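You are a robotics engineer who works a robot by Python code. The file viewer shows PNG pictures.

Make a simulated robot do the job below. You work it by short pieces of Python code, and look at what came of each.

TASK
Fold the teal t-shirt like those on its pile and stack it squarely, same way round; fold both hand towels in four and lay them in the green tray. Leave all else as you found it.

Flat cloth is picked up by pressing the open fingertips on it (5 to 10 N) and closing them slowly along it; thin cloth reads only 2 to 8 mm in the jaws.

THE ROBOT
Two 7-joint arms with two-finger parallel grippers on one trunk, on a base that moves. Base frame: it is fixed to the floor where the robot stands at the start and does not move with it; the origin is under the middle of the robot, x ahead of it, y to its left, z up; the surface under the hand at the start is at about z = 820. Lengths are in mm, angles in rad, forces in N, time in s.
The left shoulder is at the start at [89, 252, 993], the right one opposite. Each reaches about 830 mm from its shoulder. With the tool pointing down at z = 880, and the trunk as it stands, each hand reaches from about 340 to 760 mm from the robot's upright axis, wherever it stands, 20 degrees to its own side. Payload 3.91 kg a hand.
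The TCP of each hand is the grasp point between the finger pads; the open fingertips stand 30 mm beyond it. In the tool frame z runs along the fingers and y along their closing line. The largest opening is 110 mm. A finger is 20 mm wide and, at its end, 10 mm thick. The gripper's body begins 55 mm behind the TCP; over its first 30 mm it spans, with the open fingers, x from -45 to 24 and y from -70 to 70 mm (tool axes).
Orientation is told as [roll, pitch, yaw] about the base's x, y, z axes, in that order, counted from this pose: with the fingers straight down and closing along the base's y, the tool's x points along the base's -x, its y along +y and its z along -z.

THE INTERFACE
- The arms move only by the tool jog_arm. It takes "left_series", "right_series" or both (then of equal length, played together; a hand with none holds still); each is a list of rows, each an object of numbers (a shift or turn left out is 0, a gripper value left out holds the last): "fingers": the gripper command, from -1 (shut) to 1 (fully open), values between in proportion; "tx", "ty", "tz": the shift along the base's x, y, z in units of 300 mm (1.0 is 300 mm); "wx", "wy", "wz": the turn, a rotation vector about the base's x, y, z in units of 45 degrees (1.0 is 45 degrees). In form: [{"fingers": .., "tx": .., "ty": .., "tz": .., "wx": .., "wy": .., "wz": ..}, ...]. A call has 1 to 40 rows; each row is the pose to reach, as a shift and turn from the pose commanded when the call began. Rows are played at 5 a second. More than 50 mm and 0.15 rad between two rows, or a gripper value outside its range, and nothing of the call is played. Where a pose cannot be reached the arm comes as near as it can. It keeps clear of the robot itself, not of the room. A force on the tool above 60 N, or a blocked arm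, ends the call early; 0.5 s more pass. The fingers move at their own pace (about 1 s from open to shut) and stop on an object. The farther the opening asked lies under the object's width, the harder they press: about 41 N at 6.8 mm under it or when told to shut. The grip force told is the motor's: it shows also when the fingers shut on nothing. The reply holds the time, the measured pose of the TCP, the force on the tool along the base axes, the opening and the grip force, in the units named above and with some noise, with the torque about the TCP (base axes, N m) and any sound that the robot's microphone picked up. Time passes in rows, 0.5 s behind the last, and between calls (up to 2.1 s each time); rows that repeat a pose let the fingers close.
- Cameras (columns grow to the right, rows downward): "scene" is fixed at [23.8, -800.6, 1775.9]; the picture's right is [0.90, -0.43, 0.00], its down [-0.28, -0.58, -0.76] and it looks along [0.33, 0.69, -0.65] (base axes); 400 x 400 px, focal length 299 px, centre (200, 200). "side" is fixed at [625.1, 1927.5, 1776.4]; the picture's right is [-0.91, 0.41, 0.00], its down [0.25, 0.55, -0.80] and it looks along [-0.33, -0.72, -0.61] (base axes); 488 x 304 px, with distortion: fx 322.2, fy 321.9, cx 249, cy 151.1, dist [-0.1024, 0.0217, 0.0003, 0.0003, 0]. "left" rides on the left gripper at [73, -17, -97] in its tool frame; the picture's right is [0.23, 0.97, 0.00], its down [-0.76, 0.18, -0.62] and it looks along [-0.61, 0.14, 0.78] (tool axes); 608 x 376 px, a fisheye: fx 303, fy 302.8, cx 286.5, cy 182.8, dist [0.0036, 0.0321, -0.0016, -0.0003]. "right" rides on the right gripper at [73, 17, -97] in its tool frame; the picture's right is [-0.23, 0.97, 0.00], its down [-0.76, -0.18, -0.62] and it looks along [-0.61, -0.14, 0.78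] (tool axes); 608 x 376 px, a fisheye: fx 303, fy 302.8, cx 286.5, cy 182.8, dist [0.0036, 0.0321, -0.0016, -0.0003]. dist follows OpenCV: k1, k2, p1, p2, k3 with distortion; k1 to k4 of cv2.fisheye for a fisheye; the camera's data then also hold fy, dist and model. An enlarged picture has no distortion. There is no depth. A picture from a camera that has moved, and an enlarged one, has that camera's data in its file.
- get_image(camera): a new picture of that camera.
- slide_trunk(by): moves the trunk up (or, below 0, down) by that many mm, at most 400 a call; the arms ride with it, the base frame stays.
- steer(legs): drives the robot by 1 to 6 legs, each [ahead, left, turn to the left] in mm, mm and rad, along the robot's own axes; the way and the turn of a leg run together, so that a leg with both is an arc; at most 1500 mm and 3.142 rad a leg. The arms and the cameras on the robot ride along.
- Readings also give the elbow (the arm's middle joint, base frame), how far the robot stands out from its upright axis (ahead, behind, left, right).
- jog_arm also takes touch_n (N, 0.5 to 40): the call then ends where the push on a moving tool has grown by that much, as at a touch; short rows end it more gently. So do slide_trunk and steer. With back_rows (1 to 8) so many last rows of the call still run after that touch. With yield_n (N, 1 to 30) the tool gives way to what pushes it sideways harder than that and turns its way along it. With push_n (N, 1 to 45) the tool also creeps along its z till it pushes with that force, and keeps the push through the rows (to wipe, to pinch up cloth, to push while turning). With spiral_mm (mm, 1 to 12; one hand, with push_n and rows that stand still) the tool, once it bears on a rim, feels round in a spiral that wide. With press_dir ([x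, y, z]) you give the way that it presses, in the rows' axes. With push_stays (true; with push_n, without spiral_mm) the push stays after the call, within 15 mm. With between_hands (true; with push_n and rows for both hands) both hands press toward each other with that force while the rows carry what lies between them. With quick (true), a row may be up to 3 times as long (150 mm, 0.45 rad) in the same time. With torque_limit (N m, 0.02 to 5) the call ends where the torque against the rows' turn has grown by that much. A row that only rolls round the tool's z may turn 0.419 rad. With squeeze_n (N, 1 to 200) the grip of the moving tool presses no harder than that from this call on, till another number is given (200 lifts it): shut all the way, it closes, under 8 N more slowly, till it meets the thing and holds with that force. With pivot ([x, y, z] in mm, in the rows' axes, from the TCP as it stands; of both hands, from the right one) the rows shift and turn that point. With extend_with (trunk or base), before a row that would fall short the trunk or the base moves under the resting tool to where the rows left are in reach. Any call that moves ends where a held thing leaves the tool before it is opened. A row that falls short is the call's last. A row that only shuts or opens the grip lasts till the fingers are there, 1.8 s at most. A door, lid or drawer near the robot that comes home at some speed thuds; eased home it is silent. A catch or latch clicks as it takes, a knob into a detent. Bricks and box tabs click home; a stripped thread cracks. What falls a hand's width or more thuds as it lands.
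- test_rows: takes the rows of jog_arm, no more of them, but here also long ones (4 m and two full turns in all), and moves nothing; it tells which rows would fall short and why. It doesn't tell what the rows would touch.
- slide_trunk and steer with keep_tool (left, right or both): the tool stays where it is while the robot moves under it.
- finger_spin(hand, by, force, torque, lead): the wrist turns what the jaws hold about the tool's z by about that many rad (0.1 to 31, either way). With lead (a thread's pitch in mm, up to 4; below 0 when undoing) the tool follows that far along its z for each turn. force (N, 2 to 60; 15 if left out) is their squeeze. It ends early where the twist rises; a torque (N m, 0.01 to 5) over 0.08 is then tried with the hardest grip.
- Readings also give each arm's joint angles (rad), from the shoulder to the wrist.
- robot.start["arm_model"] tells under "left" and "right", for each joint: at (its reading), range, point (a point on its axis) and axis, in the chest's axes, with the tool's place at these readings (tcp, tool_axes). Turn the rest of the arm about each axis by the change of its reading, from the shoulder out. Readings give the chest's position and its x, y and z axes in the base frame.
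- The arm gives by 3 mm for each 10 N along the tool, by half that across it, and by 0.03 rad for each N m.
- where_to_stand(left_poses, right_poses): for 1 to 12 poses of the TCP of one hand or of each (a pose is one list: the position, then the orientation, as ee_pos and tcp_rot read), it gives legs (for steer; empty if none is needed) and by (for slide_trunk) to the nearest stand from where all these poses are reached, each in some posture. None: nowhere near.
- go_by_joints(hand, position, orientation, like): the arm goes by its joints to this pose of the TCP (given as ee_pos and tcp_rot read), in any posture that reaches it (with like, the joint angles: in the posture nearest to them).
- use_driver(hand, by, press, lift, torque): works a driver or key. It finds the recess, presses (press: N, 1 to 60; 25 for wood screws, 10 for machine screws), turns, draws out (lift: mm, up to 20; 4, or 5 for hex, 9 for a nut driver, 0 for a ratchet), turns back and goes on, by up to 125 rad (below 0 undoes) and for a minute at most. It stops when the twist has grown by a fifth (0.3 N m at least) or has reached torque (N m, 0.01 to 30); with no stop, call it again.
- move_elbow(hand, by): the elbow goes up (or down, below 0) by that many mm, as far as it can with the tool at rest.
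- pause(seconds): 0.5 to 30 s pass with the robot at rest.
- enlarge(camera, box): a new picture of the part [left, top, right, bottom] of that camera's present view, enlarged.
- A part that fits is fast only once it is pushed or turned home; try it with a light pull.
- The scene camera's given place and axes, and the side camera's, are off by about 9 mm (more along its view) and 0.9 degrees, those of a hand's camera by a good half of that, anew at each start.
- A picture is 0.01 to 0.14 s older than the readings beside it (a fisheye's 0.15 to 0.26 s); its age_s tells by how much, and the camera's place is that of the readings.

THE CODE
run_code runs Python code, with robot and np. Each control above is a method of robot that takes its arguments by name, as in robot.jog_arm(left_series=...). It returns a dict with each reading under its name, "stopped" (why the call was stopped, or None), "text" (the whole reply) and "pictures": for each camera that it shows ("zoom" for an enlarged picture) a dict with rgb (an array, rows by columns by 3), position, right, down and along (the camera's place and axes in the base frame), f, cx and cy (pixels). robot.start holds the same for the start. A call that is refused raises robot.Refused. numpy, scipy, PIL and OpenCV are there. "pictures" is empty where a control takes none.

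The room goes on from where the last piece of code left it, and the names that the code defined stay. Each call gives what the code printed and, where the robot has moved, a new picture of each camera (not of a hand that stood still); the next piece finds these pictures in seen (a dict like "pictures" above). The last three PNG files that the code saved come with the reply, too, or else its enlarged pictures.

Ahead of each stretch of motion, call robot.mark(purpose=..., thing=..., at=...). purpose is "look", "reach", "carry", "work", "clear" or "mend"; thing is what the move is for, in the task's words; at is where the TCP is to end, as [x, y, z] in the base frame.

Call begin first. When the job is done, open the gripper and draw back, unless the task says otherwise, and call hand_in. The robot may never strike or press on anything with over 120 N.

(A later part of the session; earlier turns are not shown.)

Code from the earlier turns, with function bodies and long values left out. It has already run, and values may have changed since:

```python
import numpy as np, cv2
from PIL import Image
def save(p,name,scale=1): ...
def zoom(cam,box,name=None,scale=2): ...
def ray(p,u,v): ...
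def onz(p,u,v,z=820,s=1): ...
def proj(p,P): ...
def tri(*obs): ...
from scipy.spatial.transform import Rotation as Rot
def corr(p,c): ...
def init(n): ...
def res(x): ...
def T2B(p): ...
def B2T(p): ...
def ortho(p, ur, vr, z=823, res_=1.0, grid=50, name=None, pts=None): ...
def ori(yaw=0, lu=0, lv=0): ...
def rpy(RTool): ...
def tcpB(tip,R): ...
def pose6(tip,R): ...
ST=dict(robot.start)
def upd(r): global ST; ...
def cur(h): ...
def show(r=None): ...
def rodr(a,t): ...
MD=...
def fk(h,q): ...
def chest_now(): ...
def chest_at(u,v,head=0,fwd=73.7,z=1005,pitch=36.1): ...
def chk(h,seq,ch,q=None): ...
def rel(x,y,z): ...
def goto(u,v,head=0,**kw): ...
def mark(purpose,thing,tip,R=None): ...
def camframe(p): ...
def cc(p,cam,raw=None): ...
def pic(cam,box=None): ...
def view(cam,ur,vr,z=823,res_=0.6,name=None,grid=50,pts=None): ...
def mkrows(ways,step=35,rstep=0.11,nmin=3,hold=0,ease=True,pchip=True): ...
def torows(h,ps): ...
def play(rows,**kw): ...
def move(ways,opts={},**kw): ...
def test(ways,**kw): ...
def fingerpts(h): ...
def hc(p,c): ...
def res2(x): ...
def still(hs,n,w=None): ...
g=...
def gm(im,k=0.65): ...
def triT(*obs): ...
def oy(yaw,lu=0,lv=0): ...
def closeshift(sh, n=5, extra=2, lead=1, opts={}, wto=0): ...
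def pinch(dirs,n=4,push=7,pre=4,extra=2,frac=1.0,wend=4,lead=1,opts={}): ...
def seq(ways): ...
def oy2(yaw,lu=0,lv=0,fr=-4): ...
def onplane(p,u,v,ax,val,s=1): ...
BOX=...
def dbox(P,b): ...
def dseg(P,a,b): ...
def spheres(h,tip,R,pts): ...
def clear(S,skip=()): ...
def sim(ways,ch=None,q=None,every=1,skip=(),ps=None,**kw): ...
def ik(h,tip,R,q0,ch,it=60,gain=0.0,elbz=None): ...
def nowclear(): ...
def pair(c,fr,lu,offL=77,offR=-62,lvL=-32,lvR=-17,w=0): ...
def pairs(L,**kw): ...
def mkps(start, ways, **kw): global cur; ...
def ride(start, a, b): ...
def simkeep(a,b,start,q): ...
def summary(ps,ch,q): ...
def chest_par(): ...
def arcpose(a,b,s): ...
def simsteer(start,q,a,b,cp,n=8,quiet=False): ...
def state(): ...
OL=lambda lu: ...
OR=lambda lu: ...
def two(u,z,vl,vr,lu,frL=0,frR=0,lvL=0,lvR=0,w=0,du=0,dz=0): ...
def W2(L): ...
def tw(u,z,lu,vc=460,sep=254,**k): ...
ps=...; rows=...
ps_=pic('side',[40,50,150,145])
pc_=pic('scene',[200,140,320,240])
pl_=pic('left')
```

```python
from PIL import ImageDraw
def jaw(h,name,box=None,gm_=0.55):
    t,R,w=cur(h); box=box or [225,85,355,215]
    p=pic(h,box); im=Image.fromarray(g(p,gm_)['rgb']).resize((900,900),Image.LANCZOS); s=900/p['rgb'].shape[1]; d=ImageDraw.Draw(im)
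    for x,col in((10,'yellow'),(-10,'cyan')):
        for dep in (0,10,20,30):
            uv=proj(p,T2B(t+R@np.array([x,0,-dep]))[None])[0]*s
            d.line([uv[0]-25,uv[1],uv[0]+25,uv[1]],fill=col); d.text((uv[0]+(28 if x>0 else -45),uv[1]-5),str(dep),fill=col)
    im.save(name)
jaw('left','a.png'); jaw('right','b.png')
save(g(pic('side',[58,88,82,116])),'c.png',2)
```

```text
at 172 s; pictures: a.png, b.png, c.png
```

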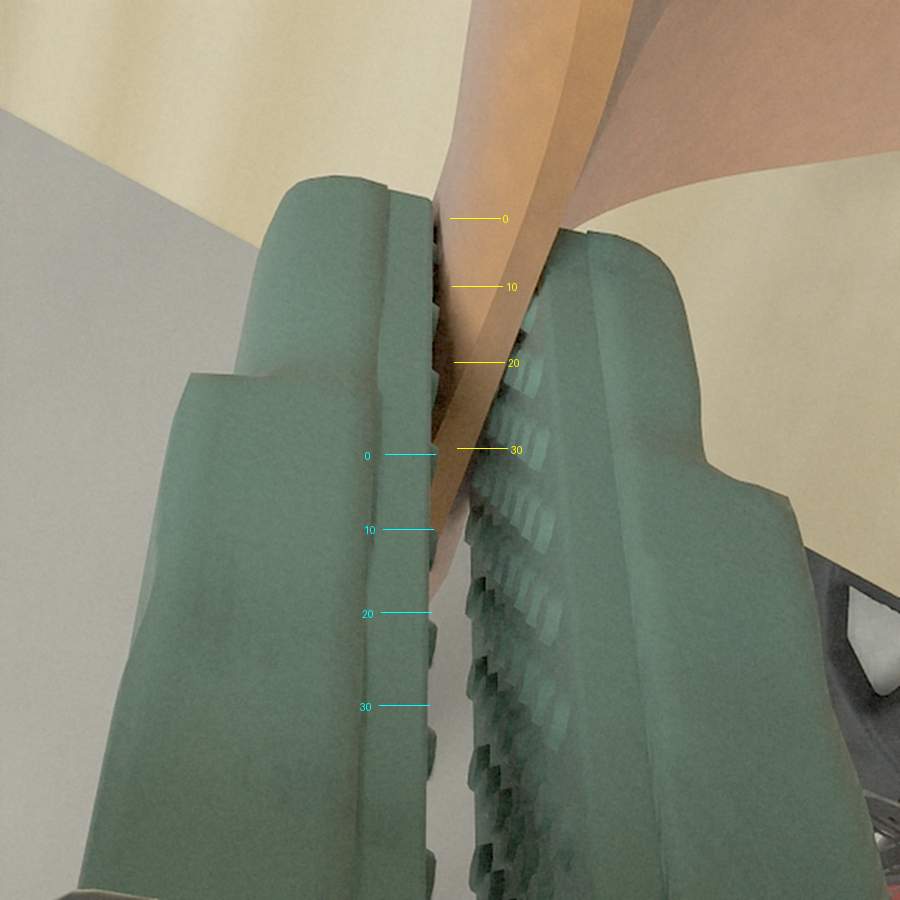

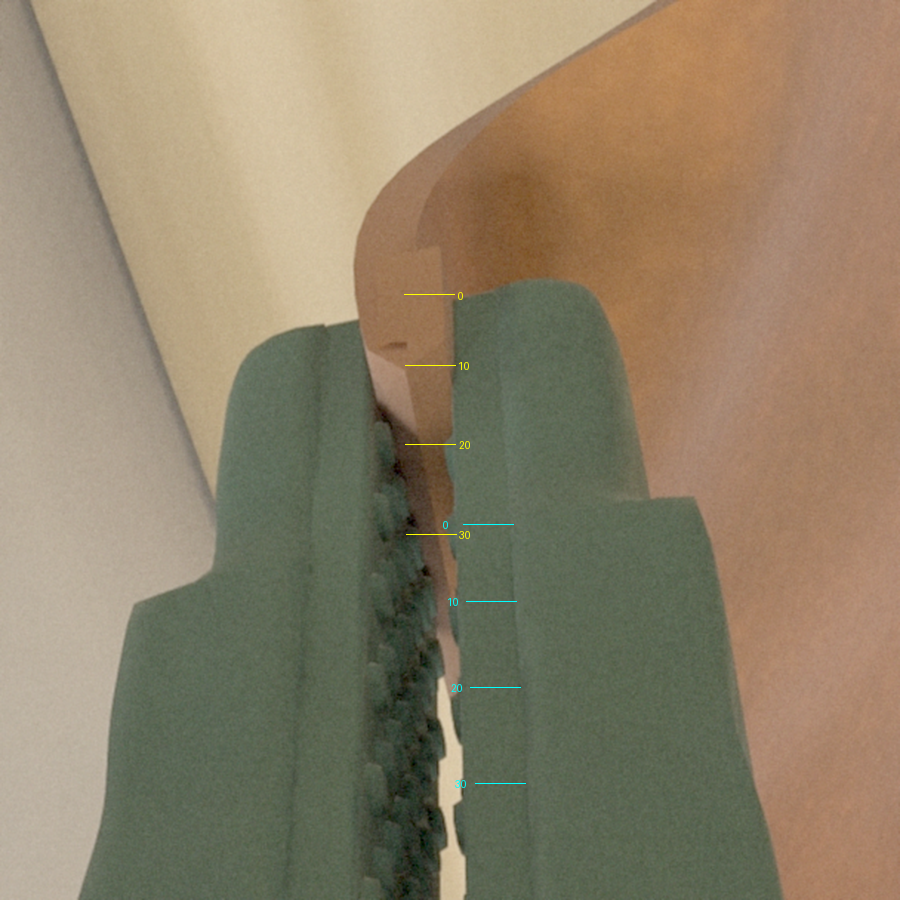

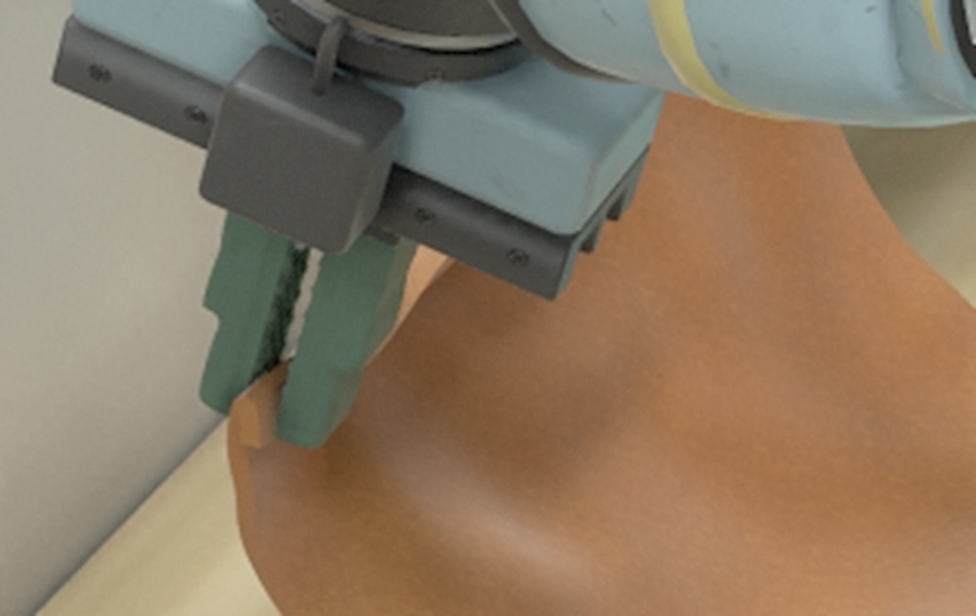

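```python
def tf(u,v,z,lu,fr,sep=253,w=0,lvL=-3,lvR=2):
    n=np.array([-np.sin(np.radians(fr)),np.cos(np.radians(fr)),0]); c=np.array([u,v,z],float)
    return (c+sep/2*n,oy2(90,lu,lvL,fr),w),(c-sep/2*n,oy2(90,lu,lvR,fr),w)
LB=[tf(724,456,992,32,-1.5),tf(640,458,971,35,-2.5),tf(580,461,910,38,-2.8),tf(548,463.5,840,40,-2.8)]
rows,ps=mkrows(W2(LB),step=28)
print(robot.test_rows(**rows)['text']); summary(ps,chest_now(),{h:np.array(ST[h+'_joint angles']) for h in ps})
mark('work','orange hand towel',(548,463,840),oy2(90,40,0,0))
r=play(rows)
a=view('side',(450,850),(270,670),z=826,res_=0.6,name='a.png')
save(g(pic('left')),'b.png',1.5); save(g(pic('right')),'c.png',1.5)
```

```text
every row is in reach
   worst (35, 'cam-shelf', 'right', 0) err 0 arms 120 {'left': [1.96, 0.65, -1.76, 2.03, -2.49, 1.25, -0.0], 'right': [1.86, 0.64, -1.66, 2.06, 0.61, -1.41, 0.03]}
left tip [554.5 589.4 840.1] z [0.63, -0.08, -0.77] w 5.9 gf 4.3 F [-0.3 -0.1  0.6] elb [ 335.  898. 1071.] q [1.95, 0.65, -1.74, 2.03, -2.48, 1.25, -0.02]
right tip [541.4 337.3 840.1] z [0.64, -0.01, -0.77] w 3.7 gf 40.8 F [1.5 0.6 0.1] elb [ 334.   41. 1053.] q [1.88, 0.64, -1.68, 2.06, 0.62, -1.41, 0.04]
t 175.6 base [-11.7 468.8] 0.0 chest [  38.3  467.5 1121.7]
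>> left joints allow a turn about the tool's z of: [3.665, -3.665]
>> right joints allow a turn about the tool's z of: [4.363, -3.665]
at 176 s; pictures: scene, right, left, side, a.png, b.png, c.png
```

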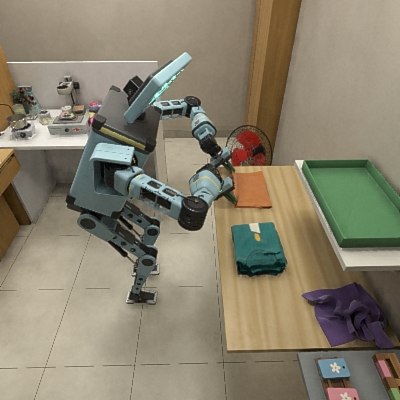

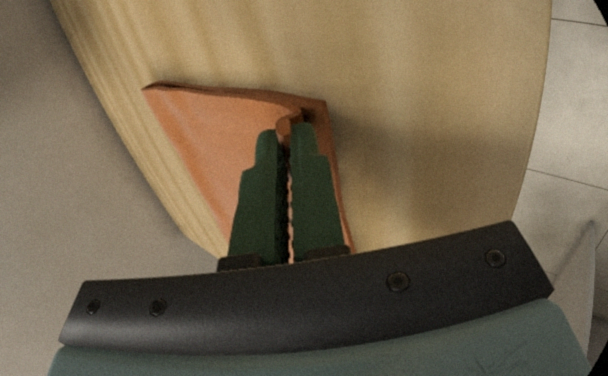

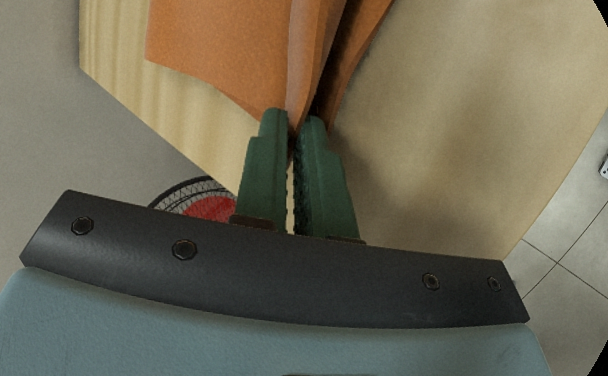

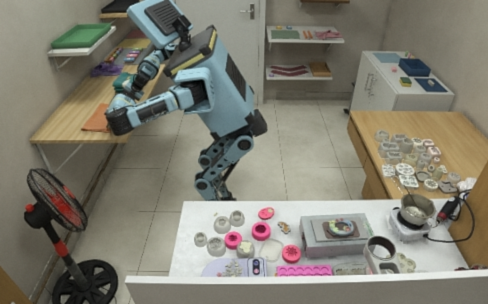

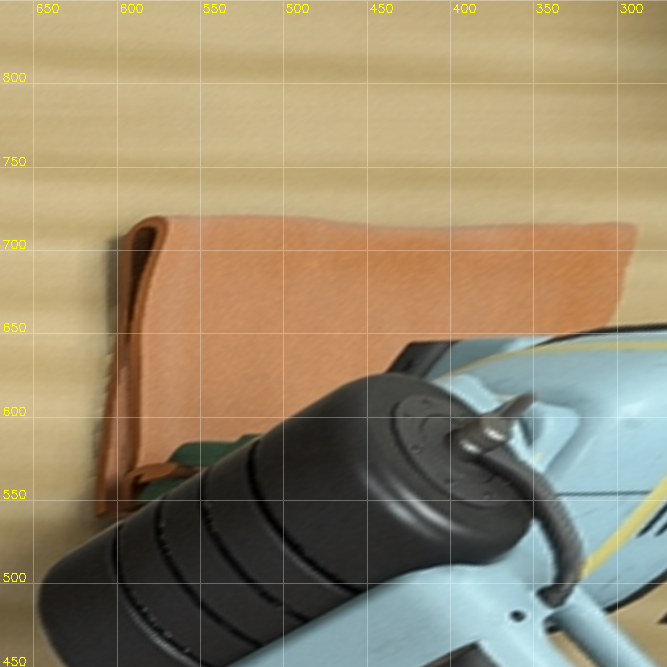

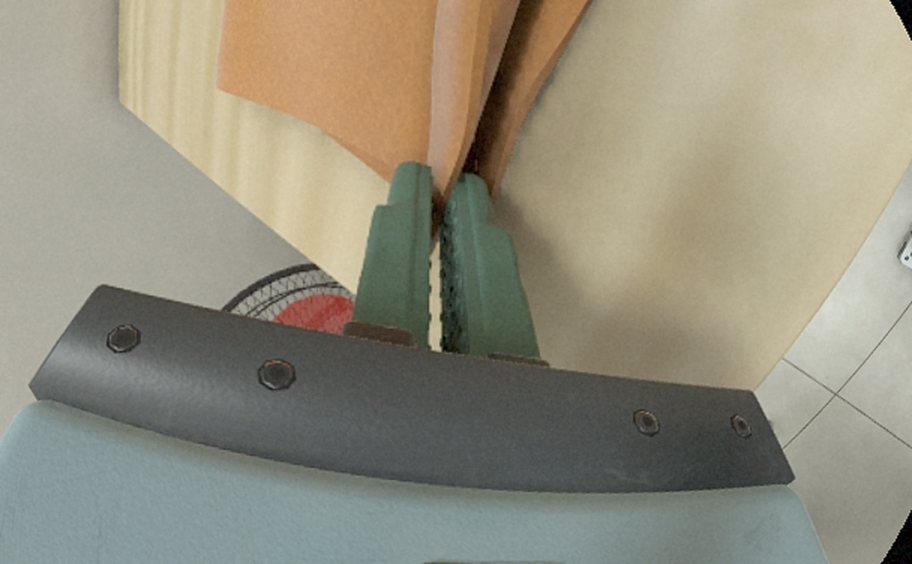

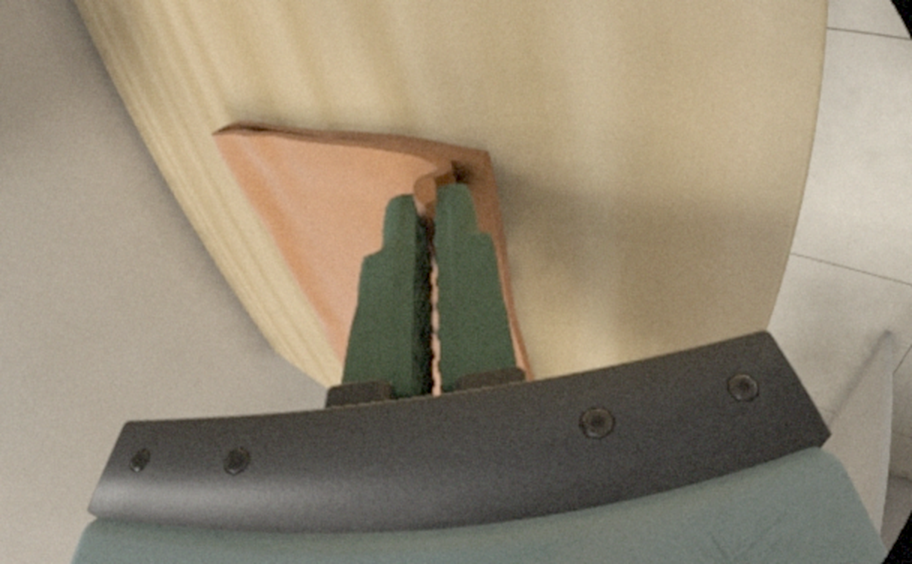

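```python
pr_=pic('right'); print('NR bottom',B2T(onz(pr_,489,152,823,1.5)))
save(g(pic('right',[240,60,360,180])),'a.png',1)
save(g(pic('side',[92,112,122,140])),'b.png',1.5)
save(g(pic('scene',[215,160,285,220])),'c.png',2)
```

```text
NR bottom [528.1 322.7 823. ]
at 176 s; pictures: a.png, b.png, c.png
```

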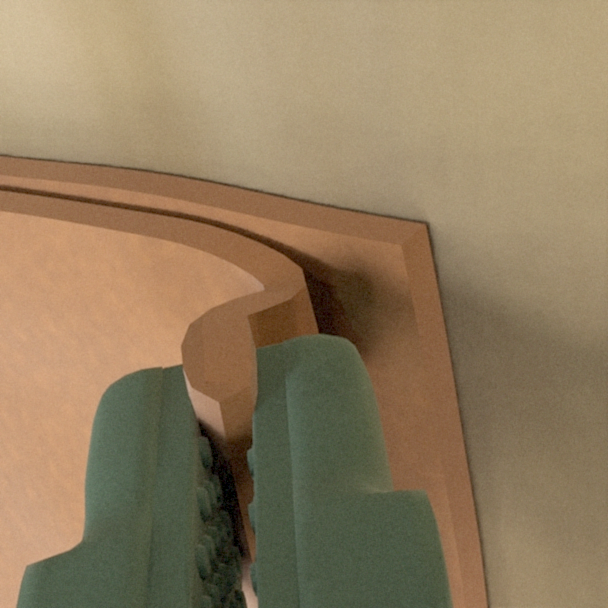

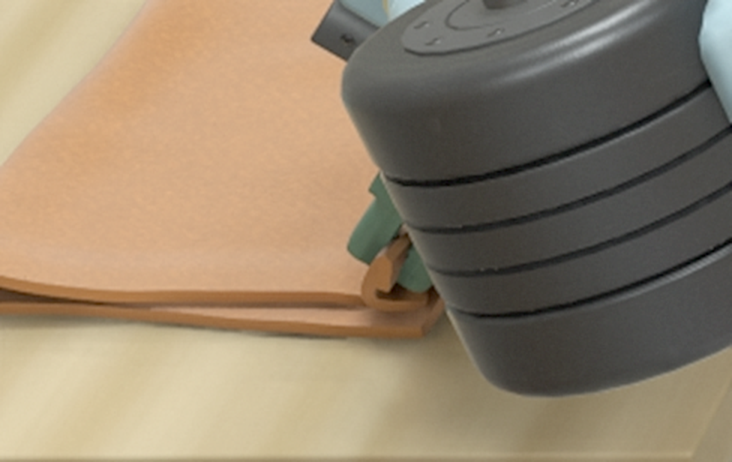

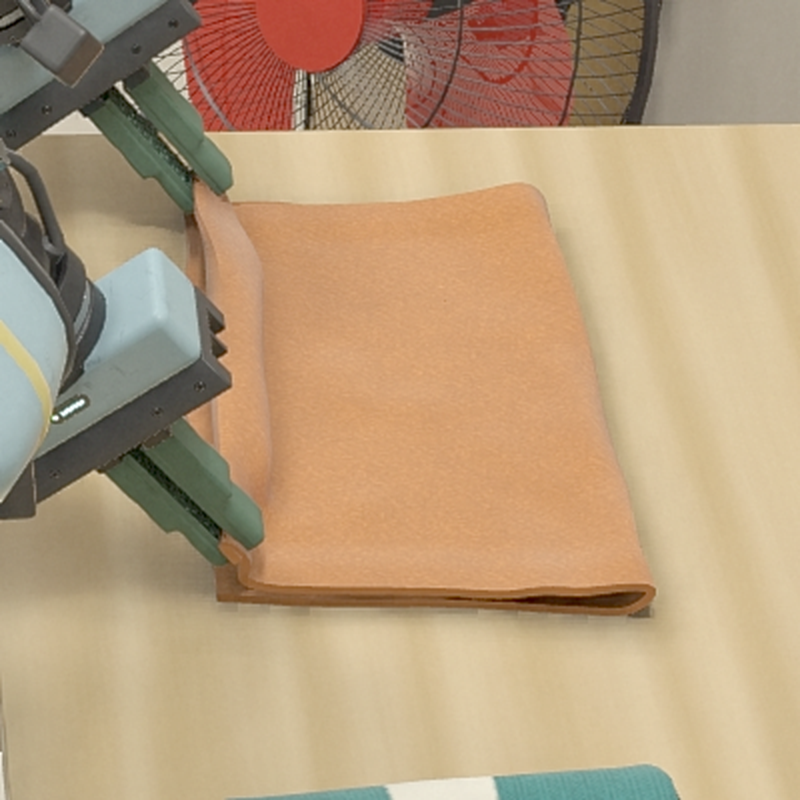

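```python
LB=[tf(600,461,915,38,-2.8),tf(680,458,960,35,-2.5),tf(765,456,968,32,-2),tf(700,457,955,34,-2.5),tf(632,459,928,37,-2.8)]
rows,ps=mkrows(W2(LB),step=30)
print(robot.test_rows(**rows)['text']); summary(ps,chest_now(),{h:np.array(ST[h+'_joint angles']) for h in ps})
mark('mend','orange hand towel',(632,459,928),oy2(90,37,0,0))
r=play(rows)
save(g(pic('side',[60,95,130,140])),'b.png',1.5)
save(g(pic('scene',[220,150,295,220])),'c.png',2)
```

```text
every row is in reach
   worst (53, 'cam-shelf', 'right', 10) err 0 arms 121 {'left': [2.13, 0.56, -1.67, 1.71, -2.13, 1.2, -0.31], 'right': [2.06, 0.57, -1.57, 1.76, 0.94, -1.34, -0.25]}
left tip [638.5 585.  928.3] z [0.61, -0.07, -0.79] w 5.9 gf 4.4 F [-0.2 -0.3  0.5] elb [ 355.  869. 1120.] q [2.11, 0.56, -1.64, 1.71, -2.15, 1.22, -0.31]
right tip [626.2 332.1 927.8] z [0.6, -0.0, -0.8] w 3.7 gf 40.9 F [1.5 0.6 0.1] elb [ 351.   59. 1102.] q [2.04, 0.57, -1.55, 1.76, 0.93, -1.35, -0.26]
t 179.4 base [-11.7 468.8] 0.0 chest [  38.3  467.4 1122.1]
>> left joints allow a turn about the tool's z of: [2.967, -4.014]
>> right joints allow a turn about the tool's z of: [4.363, -2.967]
at 180 s; pictures: scene, right, left, side, b.png, c.png
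```

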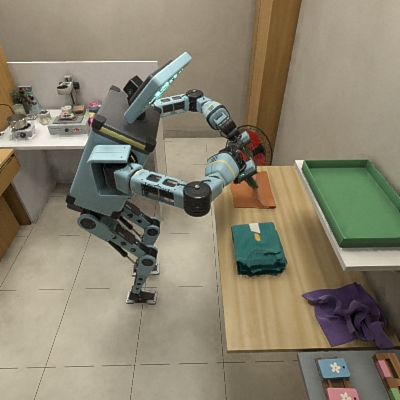

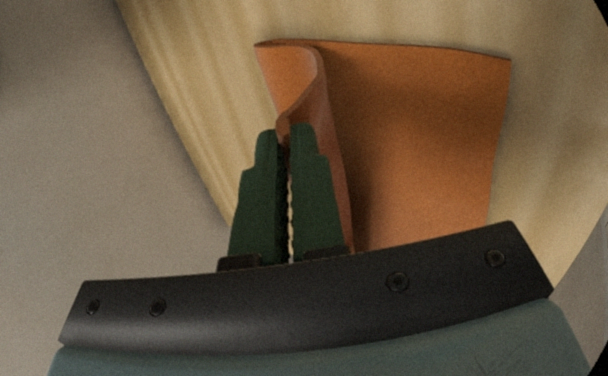

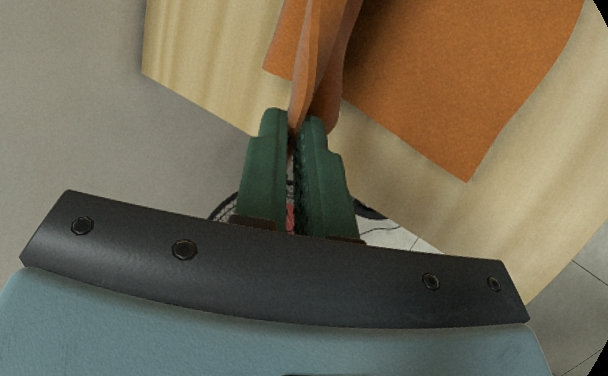

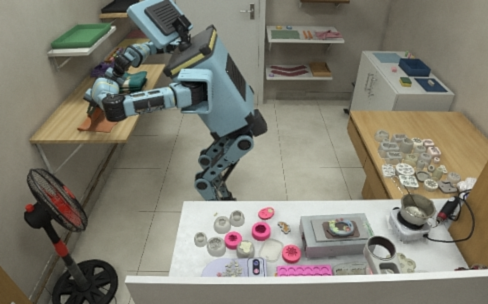

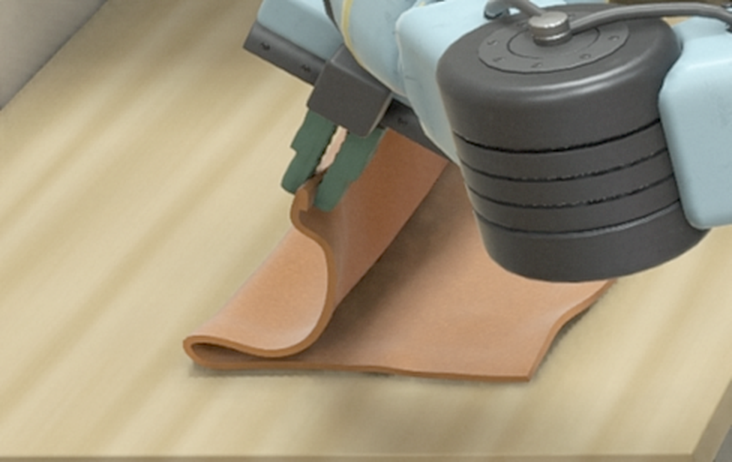

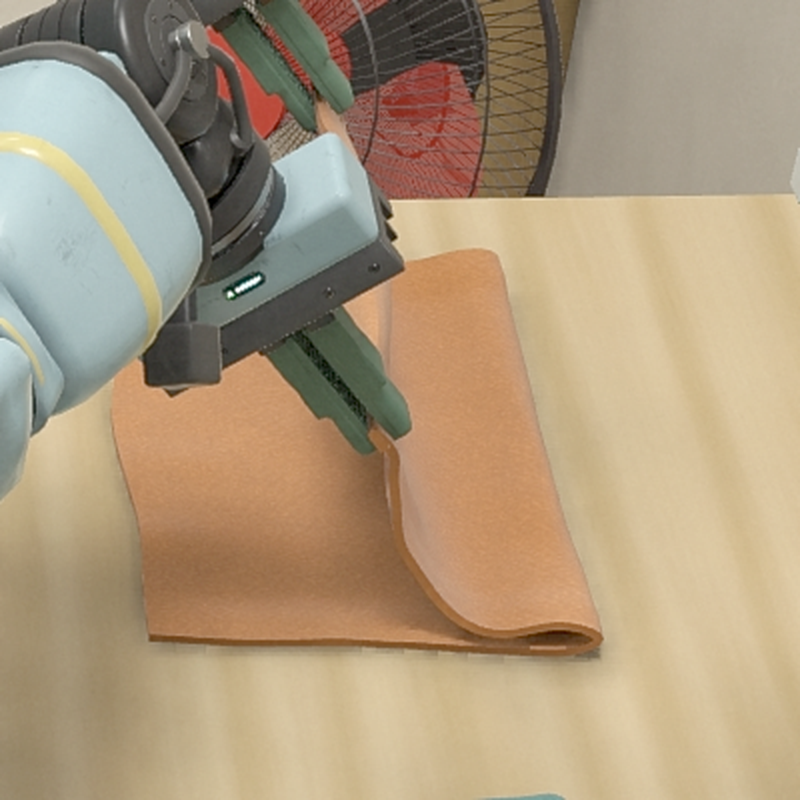

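```python
ps_=pic('side',[60,95,130,140]); pc_=pic('scene',[220,150,295,220])
def onv(p,px,py,v,s):
    a=B2T(onz(p,px,py,800,s)); b=B2T(onz(p,px,py,900,s)); t=(v-a[1])/(b[1]-a[1]); return a+(b-a)*t
def plen(P): P=np.array(P); return np.linalg.norm(np.diff(P,axis=0),axis=1).sum()
bot=[(530,378,604),(400,372,598),(300,366,594),(210,364,592),(192,356,592),(187,344,592)]
top=[(187,344,592),(200,339,592),(235,346,593),(270,354,594),(300,348,595),(325,320,596),(333,285,597),(327,250,597),(300,228,597),(294,210,597),(303,188,597)]
Pb=[onv(ps_,x,y,v,1.5) for x,y,v in bot]; Pt=[onv(ps_,x,y,v,1.5) for x,y,v in top]
print(np.round(Pb),plen(Pb)); print(np.round(Pt),plen(Pt))
bot=[(149,638,326),(350,643,320),(560,650,314),(590,648,313),(600,637,313)]
top=[(600,637,313),(580,626,313),(540,627,314),(490,632,316),(445,610,318),(405,555,320),(395,510,320),(395,460,320),(378,432,320)]
Pb=[onv(pc_,x,y,v,2) for x,y,v in bot]; Pt=[onv(pc_,x,y,v,2) for x,y,v in top]
print(np.round(Pb),plen(Pb)); print(np.round(Pt),plen(Pt))
```

```text
[[545. 604. 823.]
 [618. 598. 823.]
 [673. 594. 825.]
 [723. 592. 825.]
 [731. 592. 830.]
 [731. 592. 838.]] 196.75028098636648
[[731. 592. 838.]
 [723. 592. 841.]
 [705. 593. 837.]
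 [687. 594. 833.]
 [669. 595. 837.]
 [649. 596. 856.]
 [638. 597. 879.]
 [634. 597. 901.]
 [644. 597. 914.]
 [644. 597. 925.]
 [635. 597. 939.]] 184.1125552209375
[[528. 326. 823.]
 [617. 320. 823.]
 [709. 314. 822.]
 [722. 313. 824.]
 [725. 313. 830.]] 201.71885737634184
[[725. 313. 830.]
 [715. 313. 837.]
 [698. 314. 836.]
 [677. 316. 832.]
 [656. 318. 844.]
 [635. 320. 874.]
 [627. 320. 900.]
 [624. 320. 927.]
 [615. 320. 942.]] 184.47659813159197
at 180 s; pictures: 474_zoom.png, 476_zoom.png
```

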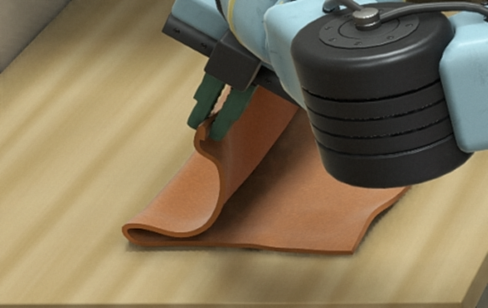

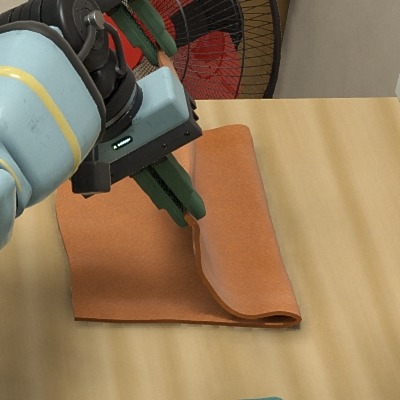

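```python
LB=[tf(585,461,893,39,-2.8),tf(546,463.5,839,41,-2.8)]
mark('work','orange hand towel',(546,463,839),oy2(90,41,0,0))
r=move(W2(LB),step=24)
save(g(pic('right',[240,60,360,180])),'a.png',1)
save(g(pic('side',[75,105,125,140])),'b.png',1.5)
save(g(pic('scene',[215,160,285,220])),'c.png',2)
```

```text
left tip [552.5 589.7 838.9] z [0.65, -0.08, -0.76] w 5.9 gf 4.3 F [-0.2 -0.4  0.7] elb [ 335.  898. 1071.] q [1.95, 0.66, -1.77, 2.04, -2.51, 1.25, 0.0]
right tip [539.1 336.7 839.8] z [0.65, -0.01, -0.76] w 3.7 gf 40.7 F [1.8 0.6 0.5] elb [ 334.   40. 1052.] q [1.88, 0.64, -1.69, 2.08, 0.6, -1.41, 0.06]
t 181.5 base [-11.7 468.8] 0.0 chest [  38.3  467.5 1121.4]
>> left joints allow a turn about the tool's z of: [3.665, -3.665]
>> right joints allow a turn about the tool's z of: [4.363, -3.665]
at 182 s; pictures: scene, right, left, side, a.png, b.png, c.png
```

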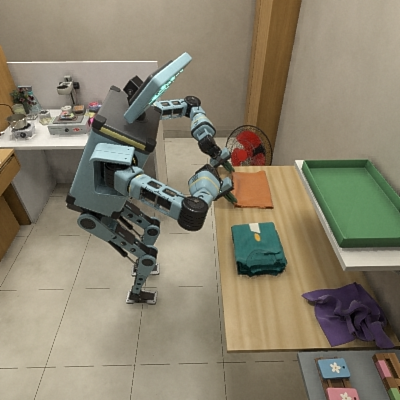

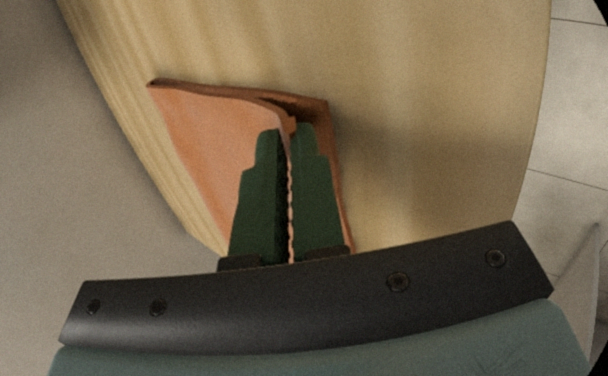

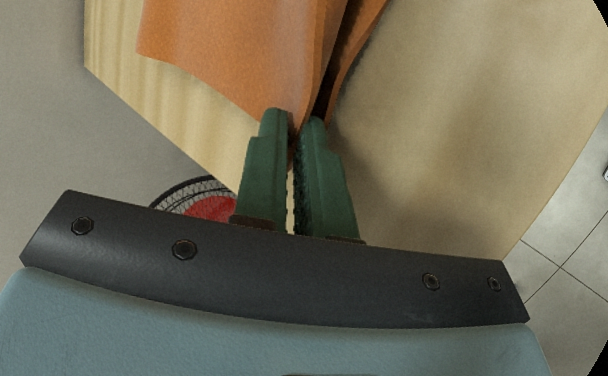

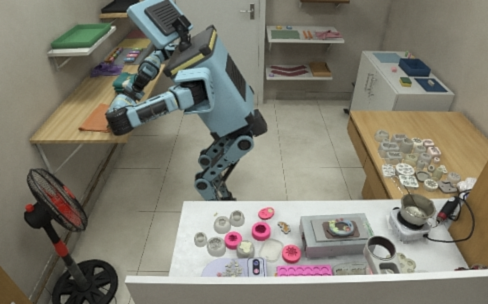

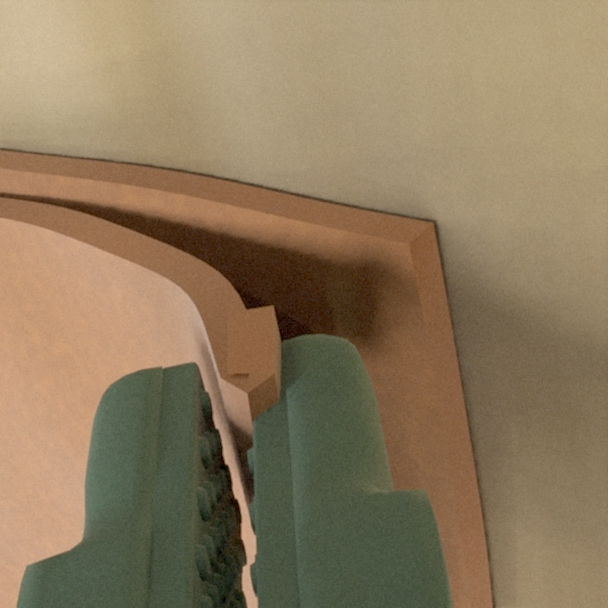

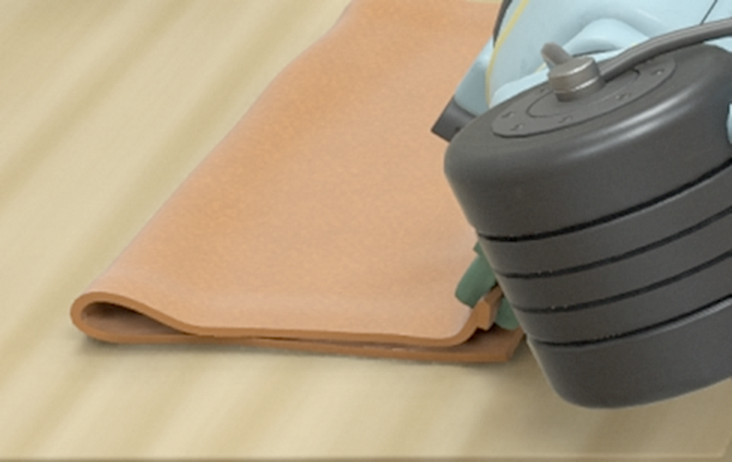

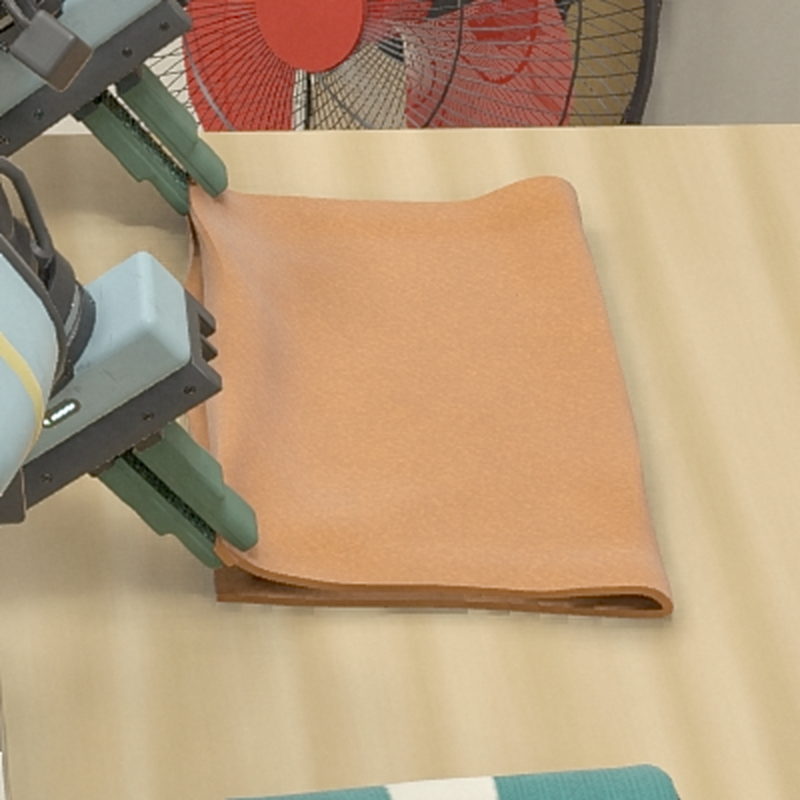

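```python
def nf(v,z,lv,uc=632,sep=160,fr=-3,luN=0,luF=20,w=0,dzF=0):
    # left hand far (yaw 180), right hand near (yaw 0); v at u=uc
    e=np.array([np.cos(np.radians(fr)),np.sin(np.radians(fr)),0]); c=np.array([uc,v,z],float)
    return (c+sep/2*e+[0,0,dzF],oy2(180,luF,lv,fr),w),(c-sep/2*e,oy2(0,luN,lv,fr),w)
Bn,cp=chest_par(); s0={h:cur(h) for h in('left','right')}; q0={h:np.array(ST[h+'_joint angles']) for h in s0}
def evalB(B,luN,luF,cp=cp,verbose=False):
    k=dict(luN=luN,luF=luF)
    P=ride(s0,Bn,B); ch=chest_at(*B,**cp)
    L=[nf(380,930,0,**k),nf(330,822,7,**k),nf(380,900,-5,**k),nf(460,945,-20,**k),nf(530,900,-32,**k),nf(585,848,-40,**k)]
    st={h:(P[h][0]+[0,0,100],P[h][1],0) for h in P}
    ps=mkps(st,W2(L),step=45,rstep=0.2)
    print(B,luN,luF,end=' ')
    if verbose: return sim(None,ps=ps,q=q0,ch=ch,skip=('table',))
    return summary(ps,ch,q0)
for B in [(60,560,-15),(100,640,-25),(140,700,-30),(170,760,-40),(120,620,-20)]:
    for luN,luF in [(0,15),(0,5),(-5,10)]:
        evalB(B,luN,luF)
print(MD['left']['rg'],MD['right']['rg'])
print([l for l in r['text'].split('\n') if 'stands out' in l])
```

```text
(60, 560, -15) 0 15    worst (84, 'fore-shelf', 'left', 11) err 521 arms -85 {'left': [1.76, 0.88, -1.41, 1.61, -1.54, 0.78, -3.0], 'right': [1.9, -0.4, -1.72, 0.66, 1.2, -2.01, 1.07]}
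(60, 560, -15) 0 5    worst (83, 'wrist-shelf', 'left', 11) err 154 arms -31 {'left': [1.53, 0.74, -0.99, 1.43, -1.53, 1.15, 0.72], 'right': [1.9, -0.4, -1.72, 0.66, 1.2, -2.01, 1.07]}
(60, 560, -15) -5 10    worst (87, 'body-pile', 'left', 13) err 708 arms -42 {'left': [2.97, -0.4, -0.81, 0.03, -1.39, 1.49, -3.0], 'right': [1.92, -0.4, -1.77, 0.58, 1.31, -2.01, 1.05]}
(100, 640, -25) 0 15    worst (79, 'fore-shelf', 'left', 13) err 123 arms -31 {'left': [1.44, 0.98, -1.06, 1.89, -1.92, 0.9, 1.29], 'right': [1.92, -0.4, -1.76, 0.86, 1.21, -2.01, 1.06]}
(100, 640, -25) 0 5    worst (70, 'fore-shelf', 'left', 12) err 123 arms -15 {'left': [1.45, 0.93, -1.01, 1.74, -1.65, 1.01, 1.05], 'right': [1.92, -0.4, -1.76, 0.86, 1.21, -2.01, 1.06]}
(100, 640, -25) -5 10    worst (74, 'fore-shelf', 'left', 12) err 666 arms -26 {'left': [2.97, -0.4, -0.77, 0.03, -1.39, 2.01, -3.0], 'right': [1.92, -0.4, -1.78, 0.75, 1.28, -2.01, 1.03]}
(140, 700, -30) 0 15    worst (77, 'fore-shelf', 'left', 13) err 660 arms -30 {'left': [2.69, 0.63, -2.57, 2.04, -2.86, 0.19, -3.0], 'right': [1.97, -0.4, -1.79, 1.16, 1.29, -2.01, 1.16]}
(140, 700, -30) 0 5    worst (74, 'fore-shelf', 'left', 12) err 61 arms 4 {'left': [1.42, 0.95, -1.03, 1.91, -1.82, 0.98, 1.31], 'right': [1.97, -0.4, -1.79, 1.16, 1.29, -2.01, 1.16]}
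(140, 700, -30) -5 10    worst (80, 'fore-shelf', 'left', 12) err 662 arms -16 {'left': [2.97, -0.4, -0.67, 0.03, -1.33, 1.9, -3.0], 'right': [1.98, -0.4, -1.81, 1.06, 1.37, -2.01, 1.12]}
(170, 760, -40) 0 15    worst (74, 'fore-shelf', 'left', 14) err 36 arms -16 {'left': [1.35, 1.07, -1.06, 2.17, -2.3, 0.99, 1.85], 'right': [1.97, -0.4, -1.79, 1.29, 1.22, -2.01, 1.09]}
(170, 760, -40) 0 5    worst (66, 'fore-shelf', 'left', 14) err 703 arms 3 {'left': [2.97, -0.4, -0.76, 0.03, -1.39, 1.55, -3.0], 'right': [1.97, -0.4, -1.79, 1.29, 1.22, -2.01, 1.09]}
(170, 760, -40) -5 10    worst (67, 'fore-shelf', 'left', 14) err 605 arms -21 {'left': [2.79, 0.72, -2.57, 2.17, -2.86, 0.23, -3.0], 'right': [1.97, -0.4, -1.8, 1.19, 1.29, -2.01, 1.06]}
(120, 620, -20) 0 15    worst (70, 'fore-shelf', 'left', 12) err 669 arms -41 {'left': [2.63, 0.6, -2.57, 1.9, -2.86, -0.02, -3.0], 'right': [1.97, -0.4, -1.8, 0.97, 1.36, -2.01, 1.21]}
(120, 620, -20) 0 5    worst (63, 'fore-shelf', 'left', 12) err 88 arms -12 {'left': [1.46, 0.86, -1.02, 1.76, -1.67, 1.04, 1.04], 'right': [1.97, -0.4, -1.8, 0.97, 1.36, -2.01, 1.21]}
(120, 620, -20) -5 10    worst (81, 'fore-shelf', 'left', 12) err 677 arms -23 {'left': [2.97, -0.4, -0.7, 0.03, -1.28, 1.76, -3.0], 'right': [1.97, -0.4, -1.82, 0.87, 1.43, -2.01, 1.18]}
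[[-1.2  3. ]
 [-0.4  2.6]
 [-2.6  2.6]
 [ 0.   2.5]
 [-2.9  2.9]
 [-2.   2. ]
 [-3.   3. ]] [[-1.2  3. ]
 [-0.4  2.6]
 [-2.6  2.6]
 [ 0.   2.5]
 [-2.9  2.9]
 [-2.   2. ]
 [-3.   3. ]]
['stands out: [580.0, 300.0, 500.0, 490.0]']
at 182 s; pictures: none, as the robot has not moved
```

```python
BOX['fan']=((520,850,0),(900,1140,905))
def nf(v,z,lv,uc=632,sep=160,fr=-3,luN=0,luF=10,w=0,dzF=0,yF=0,yN=0):
    e=np.array([np.cos(np.radians(fr)),np.sin(np.radians(fr)),0]); c=np.array([uc,v,z],float)
    return (c+sep/2*e+[0,0,dzF],oy2(yF,luF,lv,fr),w),(c-sep/2*e,oy2(yN,luN,lv,fr),w)
def evalB(B,luN,luF,tilt=35,cp=cp,verbose=False):
    k=dict(luN=luN,luF=luF)
    P=ride(s0,Bn,B); ch=chest_at(*B,**cp)
    L=[nf(380,930,0,**k),nf(330,822,7,**k),nf(380,900,-5,**k),nf(460,945,-20,**k),nf(530,900,-tilt+5,**k),nf(585,848,-tilt,**k)]
    st={h:(P[h][0]+[0,0,100],P[h][1],0) for h in P}
    ps=mkps(st,W2(L),step=40,rstep=0.15)
    print(B,luN,luF,end=' ')
    if verbose: return sim(None,ps=ps,q=q0,ch=ch,skip=('table',))
    return summary(ps,ch,q0)
for B in [(140,720,-30),(170,780,-40),(200,820,-45),(230,860,-50),(280,920,-60),(170,860,-45)]:
    for luN,luF in [(0,12),(5,15)]:
        evalB(B,luN,luF)
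```

```text
(140, 720, -30) 0 12    worst (81, 'body-shelf', 'left', 9) err 209 arms -125 {'left': [1.89, -0.4, -1.58, 0.03, -1.45, 1.64, -3.0], 'right': [2.04, -0.4, -1.81, 1.26, 1.38, -1.92, 1.18]}
(140, 720, -30) 5 15    worst (83, 'body-shelf', 'left', 9) err 224 arms -91 {'left': [2.07, -0.4, -1.56, 0.03, -1.46, 1.63, -3.0], 'right': [2.03, -0.37, -1.79, 1.36, 1.3, -1.91, 1.21]}
(170, 780, -40) 0 12    worst (77, 'fore-shelf', 'left', 9) err 54 arms -13 {'left': [2.04, 1.01, -1.81, 2.08, -2.15, 0.82, -1.13], 'right': [2.02, -0.38, -1.79, 1.37, 1.29, -1.92, 1.09]}
(170, 780, -40) 5 15    worst (79, 'fore-shelf', 'left', 9) err 54 arms -4 {'left': [2.05, 1.0, -1.83, 2.11, -2.25, 0.85, -1.03], 'right': [2.01, -0.35, -1.77, 1.46, 1.2, -1.91, 1.12]}
(200, 820, -45) 0 12    worst (78, 'body-shelf', 'left', 8) err 249 arms -107 {'left': [1.79, -0.4, -1.6, 0.03, -1.47, 1.63, -3.0], 'right': [2.03, -0.32, -1.79, 1.49, 1.26, -1.91, 1.07]}
(200, 820, -45) 5 15    worst (81, 'body-shelf', 'left', 8) err 238 arms -101 {'left': [1.9, -0.4, -1.59, 0.03, -1.48, 1.61, -3.0], 'right': [2.0, -0.28, -1.77, 1.58, 1.16, -1.91, 1.09]}
(230, 860, -50) 0 12    worst (82, 'body-shelf', 'left', 7) err 258 arms -100 {'left': [1.75, -0.4, -1.6, 0.03, -1.46, 1.64, -3.0], 'right': [2.02, -0.26, -1.78, 1.59, 1.2, -1.91, 1.02]}
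(230, 860, -50) 5 15    worst (85, 'body-shelf', 'left', 8) err 55 arms -3 {'left': [2.09, 0.95, -1.89, 2.21, -2.4, 1.01, -0.69], 'right': [1.99, -0.22, -1.76, 1.68, 1.1, -1.91, 1.03]}
(280, 920, -60) 0 12    worst (51, 'elbow-wall', 'left', 21) err 64 arms -6 {'left': [2.1, 0.98, -1.91, 2.27, -2.41, 1.09, -0.53], 'right': [1.98, -0.2, -1.74, 1.68, 1.07, -1.91, 0.86]}
(280, 920, -60) 5 15    worst (80, 'body-shelf', 'left', 7) err 267 arms -111 {'left': [1.99, -0.4, -1.62, 0.03, -1.52, 1.6, -3.0], 'right': [1.97, -0.16, -1.75, 1.77, 1.0, -1.87, 0.88]}
(170, 860, -45) 0 12    worst (78, 'body-shelf', 'left', 8) err 223 arms -100 {'left': [1.96, -0.4, -1.57, 0.03, -1.45, 1.63, -3.0], 'right': [1.98, -0.28, -1.74, 1.38, 1.14, -1.91, 0.9]}
(170, 860, -45) 5 15    worst (81, 'body-shelf', 'left', 8) err 98 arms -4 {'left': [2.08, 0.88, -1.86, 1.99, -2.24, 0.86, -0.94], 'right': [1.95, -0.23, -1.71, 1.48, 1.04, -1.91, 0.92]}
at 182 s; pictures: none, as the robot has not moved
```

```python
import itertools,time
def nf2(v,z,lv,far='left',uc=632,sep=160,fr=-3,luN=0,luF=10,w=0,yF=180,yN=0):
    e=np.array([np.cos(np.radians(fr)),np.sin(np.radians(fr)),0]); c=np.array([uc,v,z],float)
    F=(c+sep/2*e,oy2(yF,luF,lv,fr),w); N=(c-sep/2*e,oy2(yN,luN,lv,fr),w)
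    return (F,N) if far=='left' else (N,F)
def track(h,start,poses,q,ch,n=4):
    out=[]; a=start
    for b in poses:
        rv=Rot.from_matrix(b[1]@a[1].T).as_rotvec()
        for s in np.linspace(0,1,n+1)[1:]:
            t=a[0]+(b[0]-a[0])*s; R=Rot.from_rotvec(rv*s).as_matrix()@a[1]
            q,ep,er,pts=ik(h,t,R,q,ch,it=6 if s<1 else 22)
        out.append((q.copy(),ep,er,pts,spheres(h,b[0],b[1],pts))); a=b
        if ep>3: break
    return out
def armsep(A,B):
    a=np.array([s[0] for s in A]);b=np.array([s[0] for s in B]); return (np.linalg.norm(a[:,None]-b[None],axis=-1)-np.array([s[1] for s in A])[:,None]-np.array([s[1] for s in B])[None]).min()
def score(B,cp_,L,s0=s0,q0=q0,Bn=Bn,dz=0):
    P=ride(s0,Bn,B); ch=chest_at(*B,**cp_); O={}
    for i,h in enumerate(('left','right')):
        O[h]=track(h,(P[h][0]+[0,0,cp_['z']-cp['z']],P[h][1]),[l[i] for l in L],q0[h],ch)
        if O[h][-1][1]>3: return None
    am=min(armsep(a[4],b[4]) for a,b in zip(O['left'],O['right']))
    cl=min(clear(o[4],('table',)) for h in O for o in O[h])
    jm=min(min((o[0]-MD[h]['rg'][:,0]).min(),(MD[h]['rg'][:,1]-o[0]).min()) for h in O for o in O[h])
    e4=min(o[0][3] for h in O for o in O[h])
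    return round(am),round(cl[0]),cl[1],round(jm,2),round(e4,2)
cpl=dict(fwd=73.7,z=1005,pitch=36.1)
res=[];t0=time.time()
for far,d in [('left',1),('right',-1),('left',-1),('right',1)]:
    va,vb=(330,585) if d==1 else (590,335)
    L=[nf2(va,822,7*d,far),nf2(460,945,-15*d,far),nf2(vb,848,-30*d,far)]
    sg=1 if far=='left' else -1
    for ub,dv,hd in itertools.product((60,150),(0,120,240,330),(0,20,38)):
        B=(ub,460+sg*dv,-sg*hd)
        s=score(B,cpl,L)
        if s: res.append((far,d,B,s))
    print(far,d,len(res),time.time()-t0)
for x in sorted(res,key=lambda x:-min(x[3][0]/100,x[3][1]/100,x[3][3]*2))[:25]: print(x)
```

```text
left 1 0 0.5747041702270508
right -1 0 1.2661964893341064
left -1 0 1.8322012424468994
right 1 0 2.65386700630188
at 182 s; pictures: none, as the robot has not moved
```

```python
B=(150,700,-20); L=[nf2(330,822,7),nf2(460,945,-15),nf2(585,848,-30)]
P=ride(s0,Bn,B); ch=chest_at(*B,**cpl)
for i,h in enumerate(('left','right')):
    for o in track(h,(P[h][0]+[0,0,-117],P[h][1]),[l[i] for l in L],q0[h],ch,n=8): print(h,o[0].round(2).tolist(),round(o[1]),round(o[2]),o[3][3].round())
print(q0)
print(ST['chest position'] if 'chest position' in ST else [k for k in ST])
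```

```text
left [2.27, -0.4, -1.19, 0.03, -2.17, 1.65, 1.0] 202 17 [ 544.  659. 1026.]
right [1.98, 0.8, -1.15, 1.89, 1.6, -1.79, 0.77] 0 0 [306. 141. 951.]
right [2.53, 0.32, -1.45, 1.79, 1.83, -1.96, 1.19] 0 0 [ 409.  255. 1103.]
right [2.49, -0.17, -1.69, 1.59, 1.77, -1.92, 1.42] 0 0 [ 470.  406. 1081.]
{'left': array([ 2. ,  0.7, -1.8,  2. , -2.5,  1.2,  0. ]), 'right': array([ 1.9,  0.6, -1.7,  2.1,  0.6, -1.4,  0.1])}
[221.6, 413.4, 1121.4]
at 182 s; pictures: none, as the robot has not moved
```

```python
for B,far,d in [((120,460,0),'left',1),((120,460,0),'left',-1),((120,460,0),'right',1),((120,460,0),'right',-1)]:
    va,vb=(330,585) if d==1 else (590,335)
    L=[nf2(va,822,7*d,far),nf2(460,945,-15*d,far),nf2(vb,848,-30*d,far)]
    P=ride(s0,Bn,B); ch=chest_at(*B,**cpl); print(B,far,d)
    for i,h in enumerate(('left','right')):
        for o in track(h,(P[h][0]+[0,0,-117],P[h][1]),[l[i] for l in L],q0[h],ch,n=8): print('  ',h,o[0].round(2).tolist(),round(o[1]),round(o[2]),o[3][3].round(),o[3][1].round())
```

```text
(120, 460, 0) left 1
   left [2.14, -0.4, -1.22, 0.72, -2.11, 1.78, 0.97] 1 0 [505. 556. 986.] [210. 712. 993.]
   left [2.1, 0.12, -0.88, 1.38, -1.88, 1.9, 1.09] 0 0 [543. 729. 978.] [210. 712. 993.]
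   left [1.7, 0.52, -0.68, 1.68, -1.78, 1.68, 0.9] 0 0 [482. 862. 871.] [210. 712. 993.]
   right [1.83, 0.61, -0.99, 2.15, 1.51, -1.91, 1.49] 0 0 [484.  38. 905.] [210. 208. 993.]
   right [2.54, 0.06, -1.45, 1.58, 1.93, -1.96, 1.62] 0 0 [ 524.  218. 1108.] [210. 208. 993.]
   right [2.43, -0.4, -1.71, 0.92, 1.82, -2.01, 1.45] 56 7 [ 498.  365. 1056.] [210. 208. 993.]
(120, 460, 0) left -1
   left [2.04, 0.54, -1.21, 1.66, -1.78, 1.66, 1.01] 0 0 [507. 860. 955.] [210. 712. 993.]
   left [2.43, -0.05, -1.4, 1.09, -1.73, 1.97, 1.01] 0 0 [ 530.  665. 1075.] [210. 712. 993.]
   left [2.21, -0.4, -1.71, 0.03, -1.98, 1.67, 0.18] 263 9 [505. 555. 991.] [210. 712. 993.]
   right [2.09, -0.27, -1.3, 1.34, 1.4, -1.96, 1.62] 0 0 [522. 323. 966.] [210. 208. 993.]
   right [2.1, 0.23, -0.93, 1.88, 1.63, -1.92, 1.69] 0 0 [540. 156. 978.] [210. 208. 993.]
   right [1.62, 0.76, -0.71, 2.22, 1.6, -1.64, 1.34] 0 0 [436.  -6. 873.] [210. 208. 993.]
(120, 460, 0) right 1
   left [2.38, -0.21, -1.61, 1.39, -1.39, 1.65, -1.61] 0 0 [ 525.  615. 1049.] [210. 712. 993.]
   left [2.43, 0.4, -1.32, 1.88, -1.24, 1.56, -1.65] 0 0 [ 518.  815. 1071.] [210. 712. 993.]
   left [2.08, 0.97, -1.28, 2.18, -1.3, 1.29, -2.0] 0 0 [422. 969. 976.] [210. 712. 993.]
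   right [2.38, 0.59, -1.68, 1.67, 1.61, -1.36, -2.0] 0 0 [ 499.   47. 1041.] [210. 208. 993.]
   right [2.6, -0.05, -1.69, 1.07, 1.72, -1.81, -2.05] 0 0 [ 516.  253. 1120.] [210. 208. 993.]
   right [2.12, -0.4, -1.97, 0.03, 1.38, -1.84, -2.81] 265 17 [504. 364. 958.] [210. 208. 993.]
(120, 460, 0) right -1
   left [2.49, 0.74, -1.74, 2.15, -1.35, 1.36, -1.82] 0 0 [ 465.  916. 1063.] [210. 712. 993.]
   left [2.73, 0.09, -1.66, 1.62, -1.08, 1.77, -1.7] 0 0 [ 499.  712. 1161.] [210. 712. 993.]
   left [2.49, -0.4, -1.76, 1.02, -1.27, 1.95, -1.76] 40 5 [ 494.  555. 1072.] [210. 712. 993.]
   right [2.32, -0.37, -1.63, 0.73, 1.51, -1.62, -2.01] 0 0 [ 508.  355. 1028.] [210. 208. 993.]
   right [2.4, 0.29, -1.37, 1.42, 1.65, -1.54, -1.9] 0 0 [ 529.  142. 1065.] [210. 208. 993.]
   right [2.1, 0.77, -1.31, 1.73, 1.66, -1.24, -2.1] 0 0 [468.  -3. 976.] [210. 208. 993.]
at 182 s; pictures: none, as the robot has not moved
```

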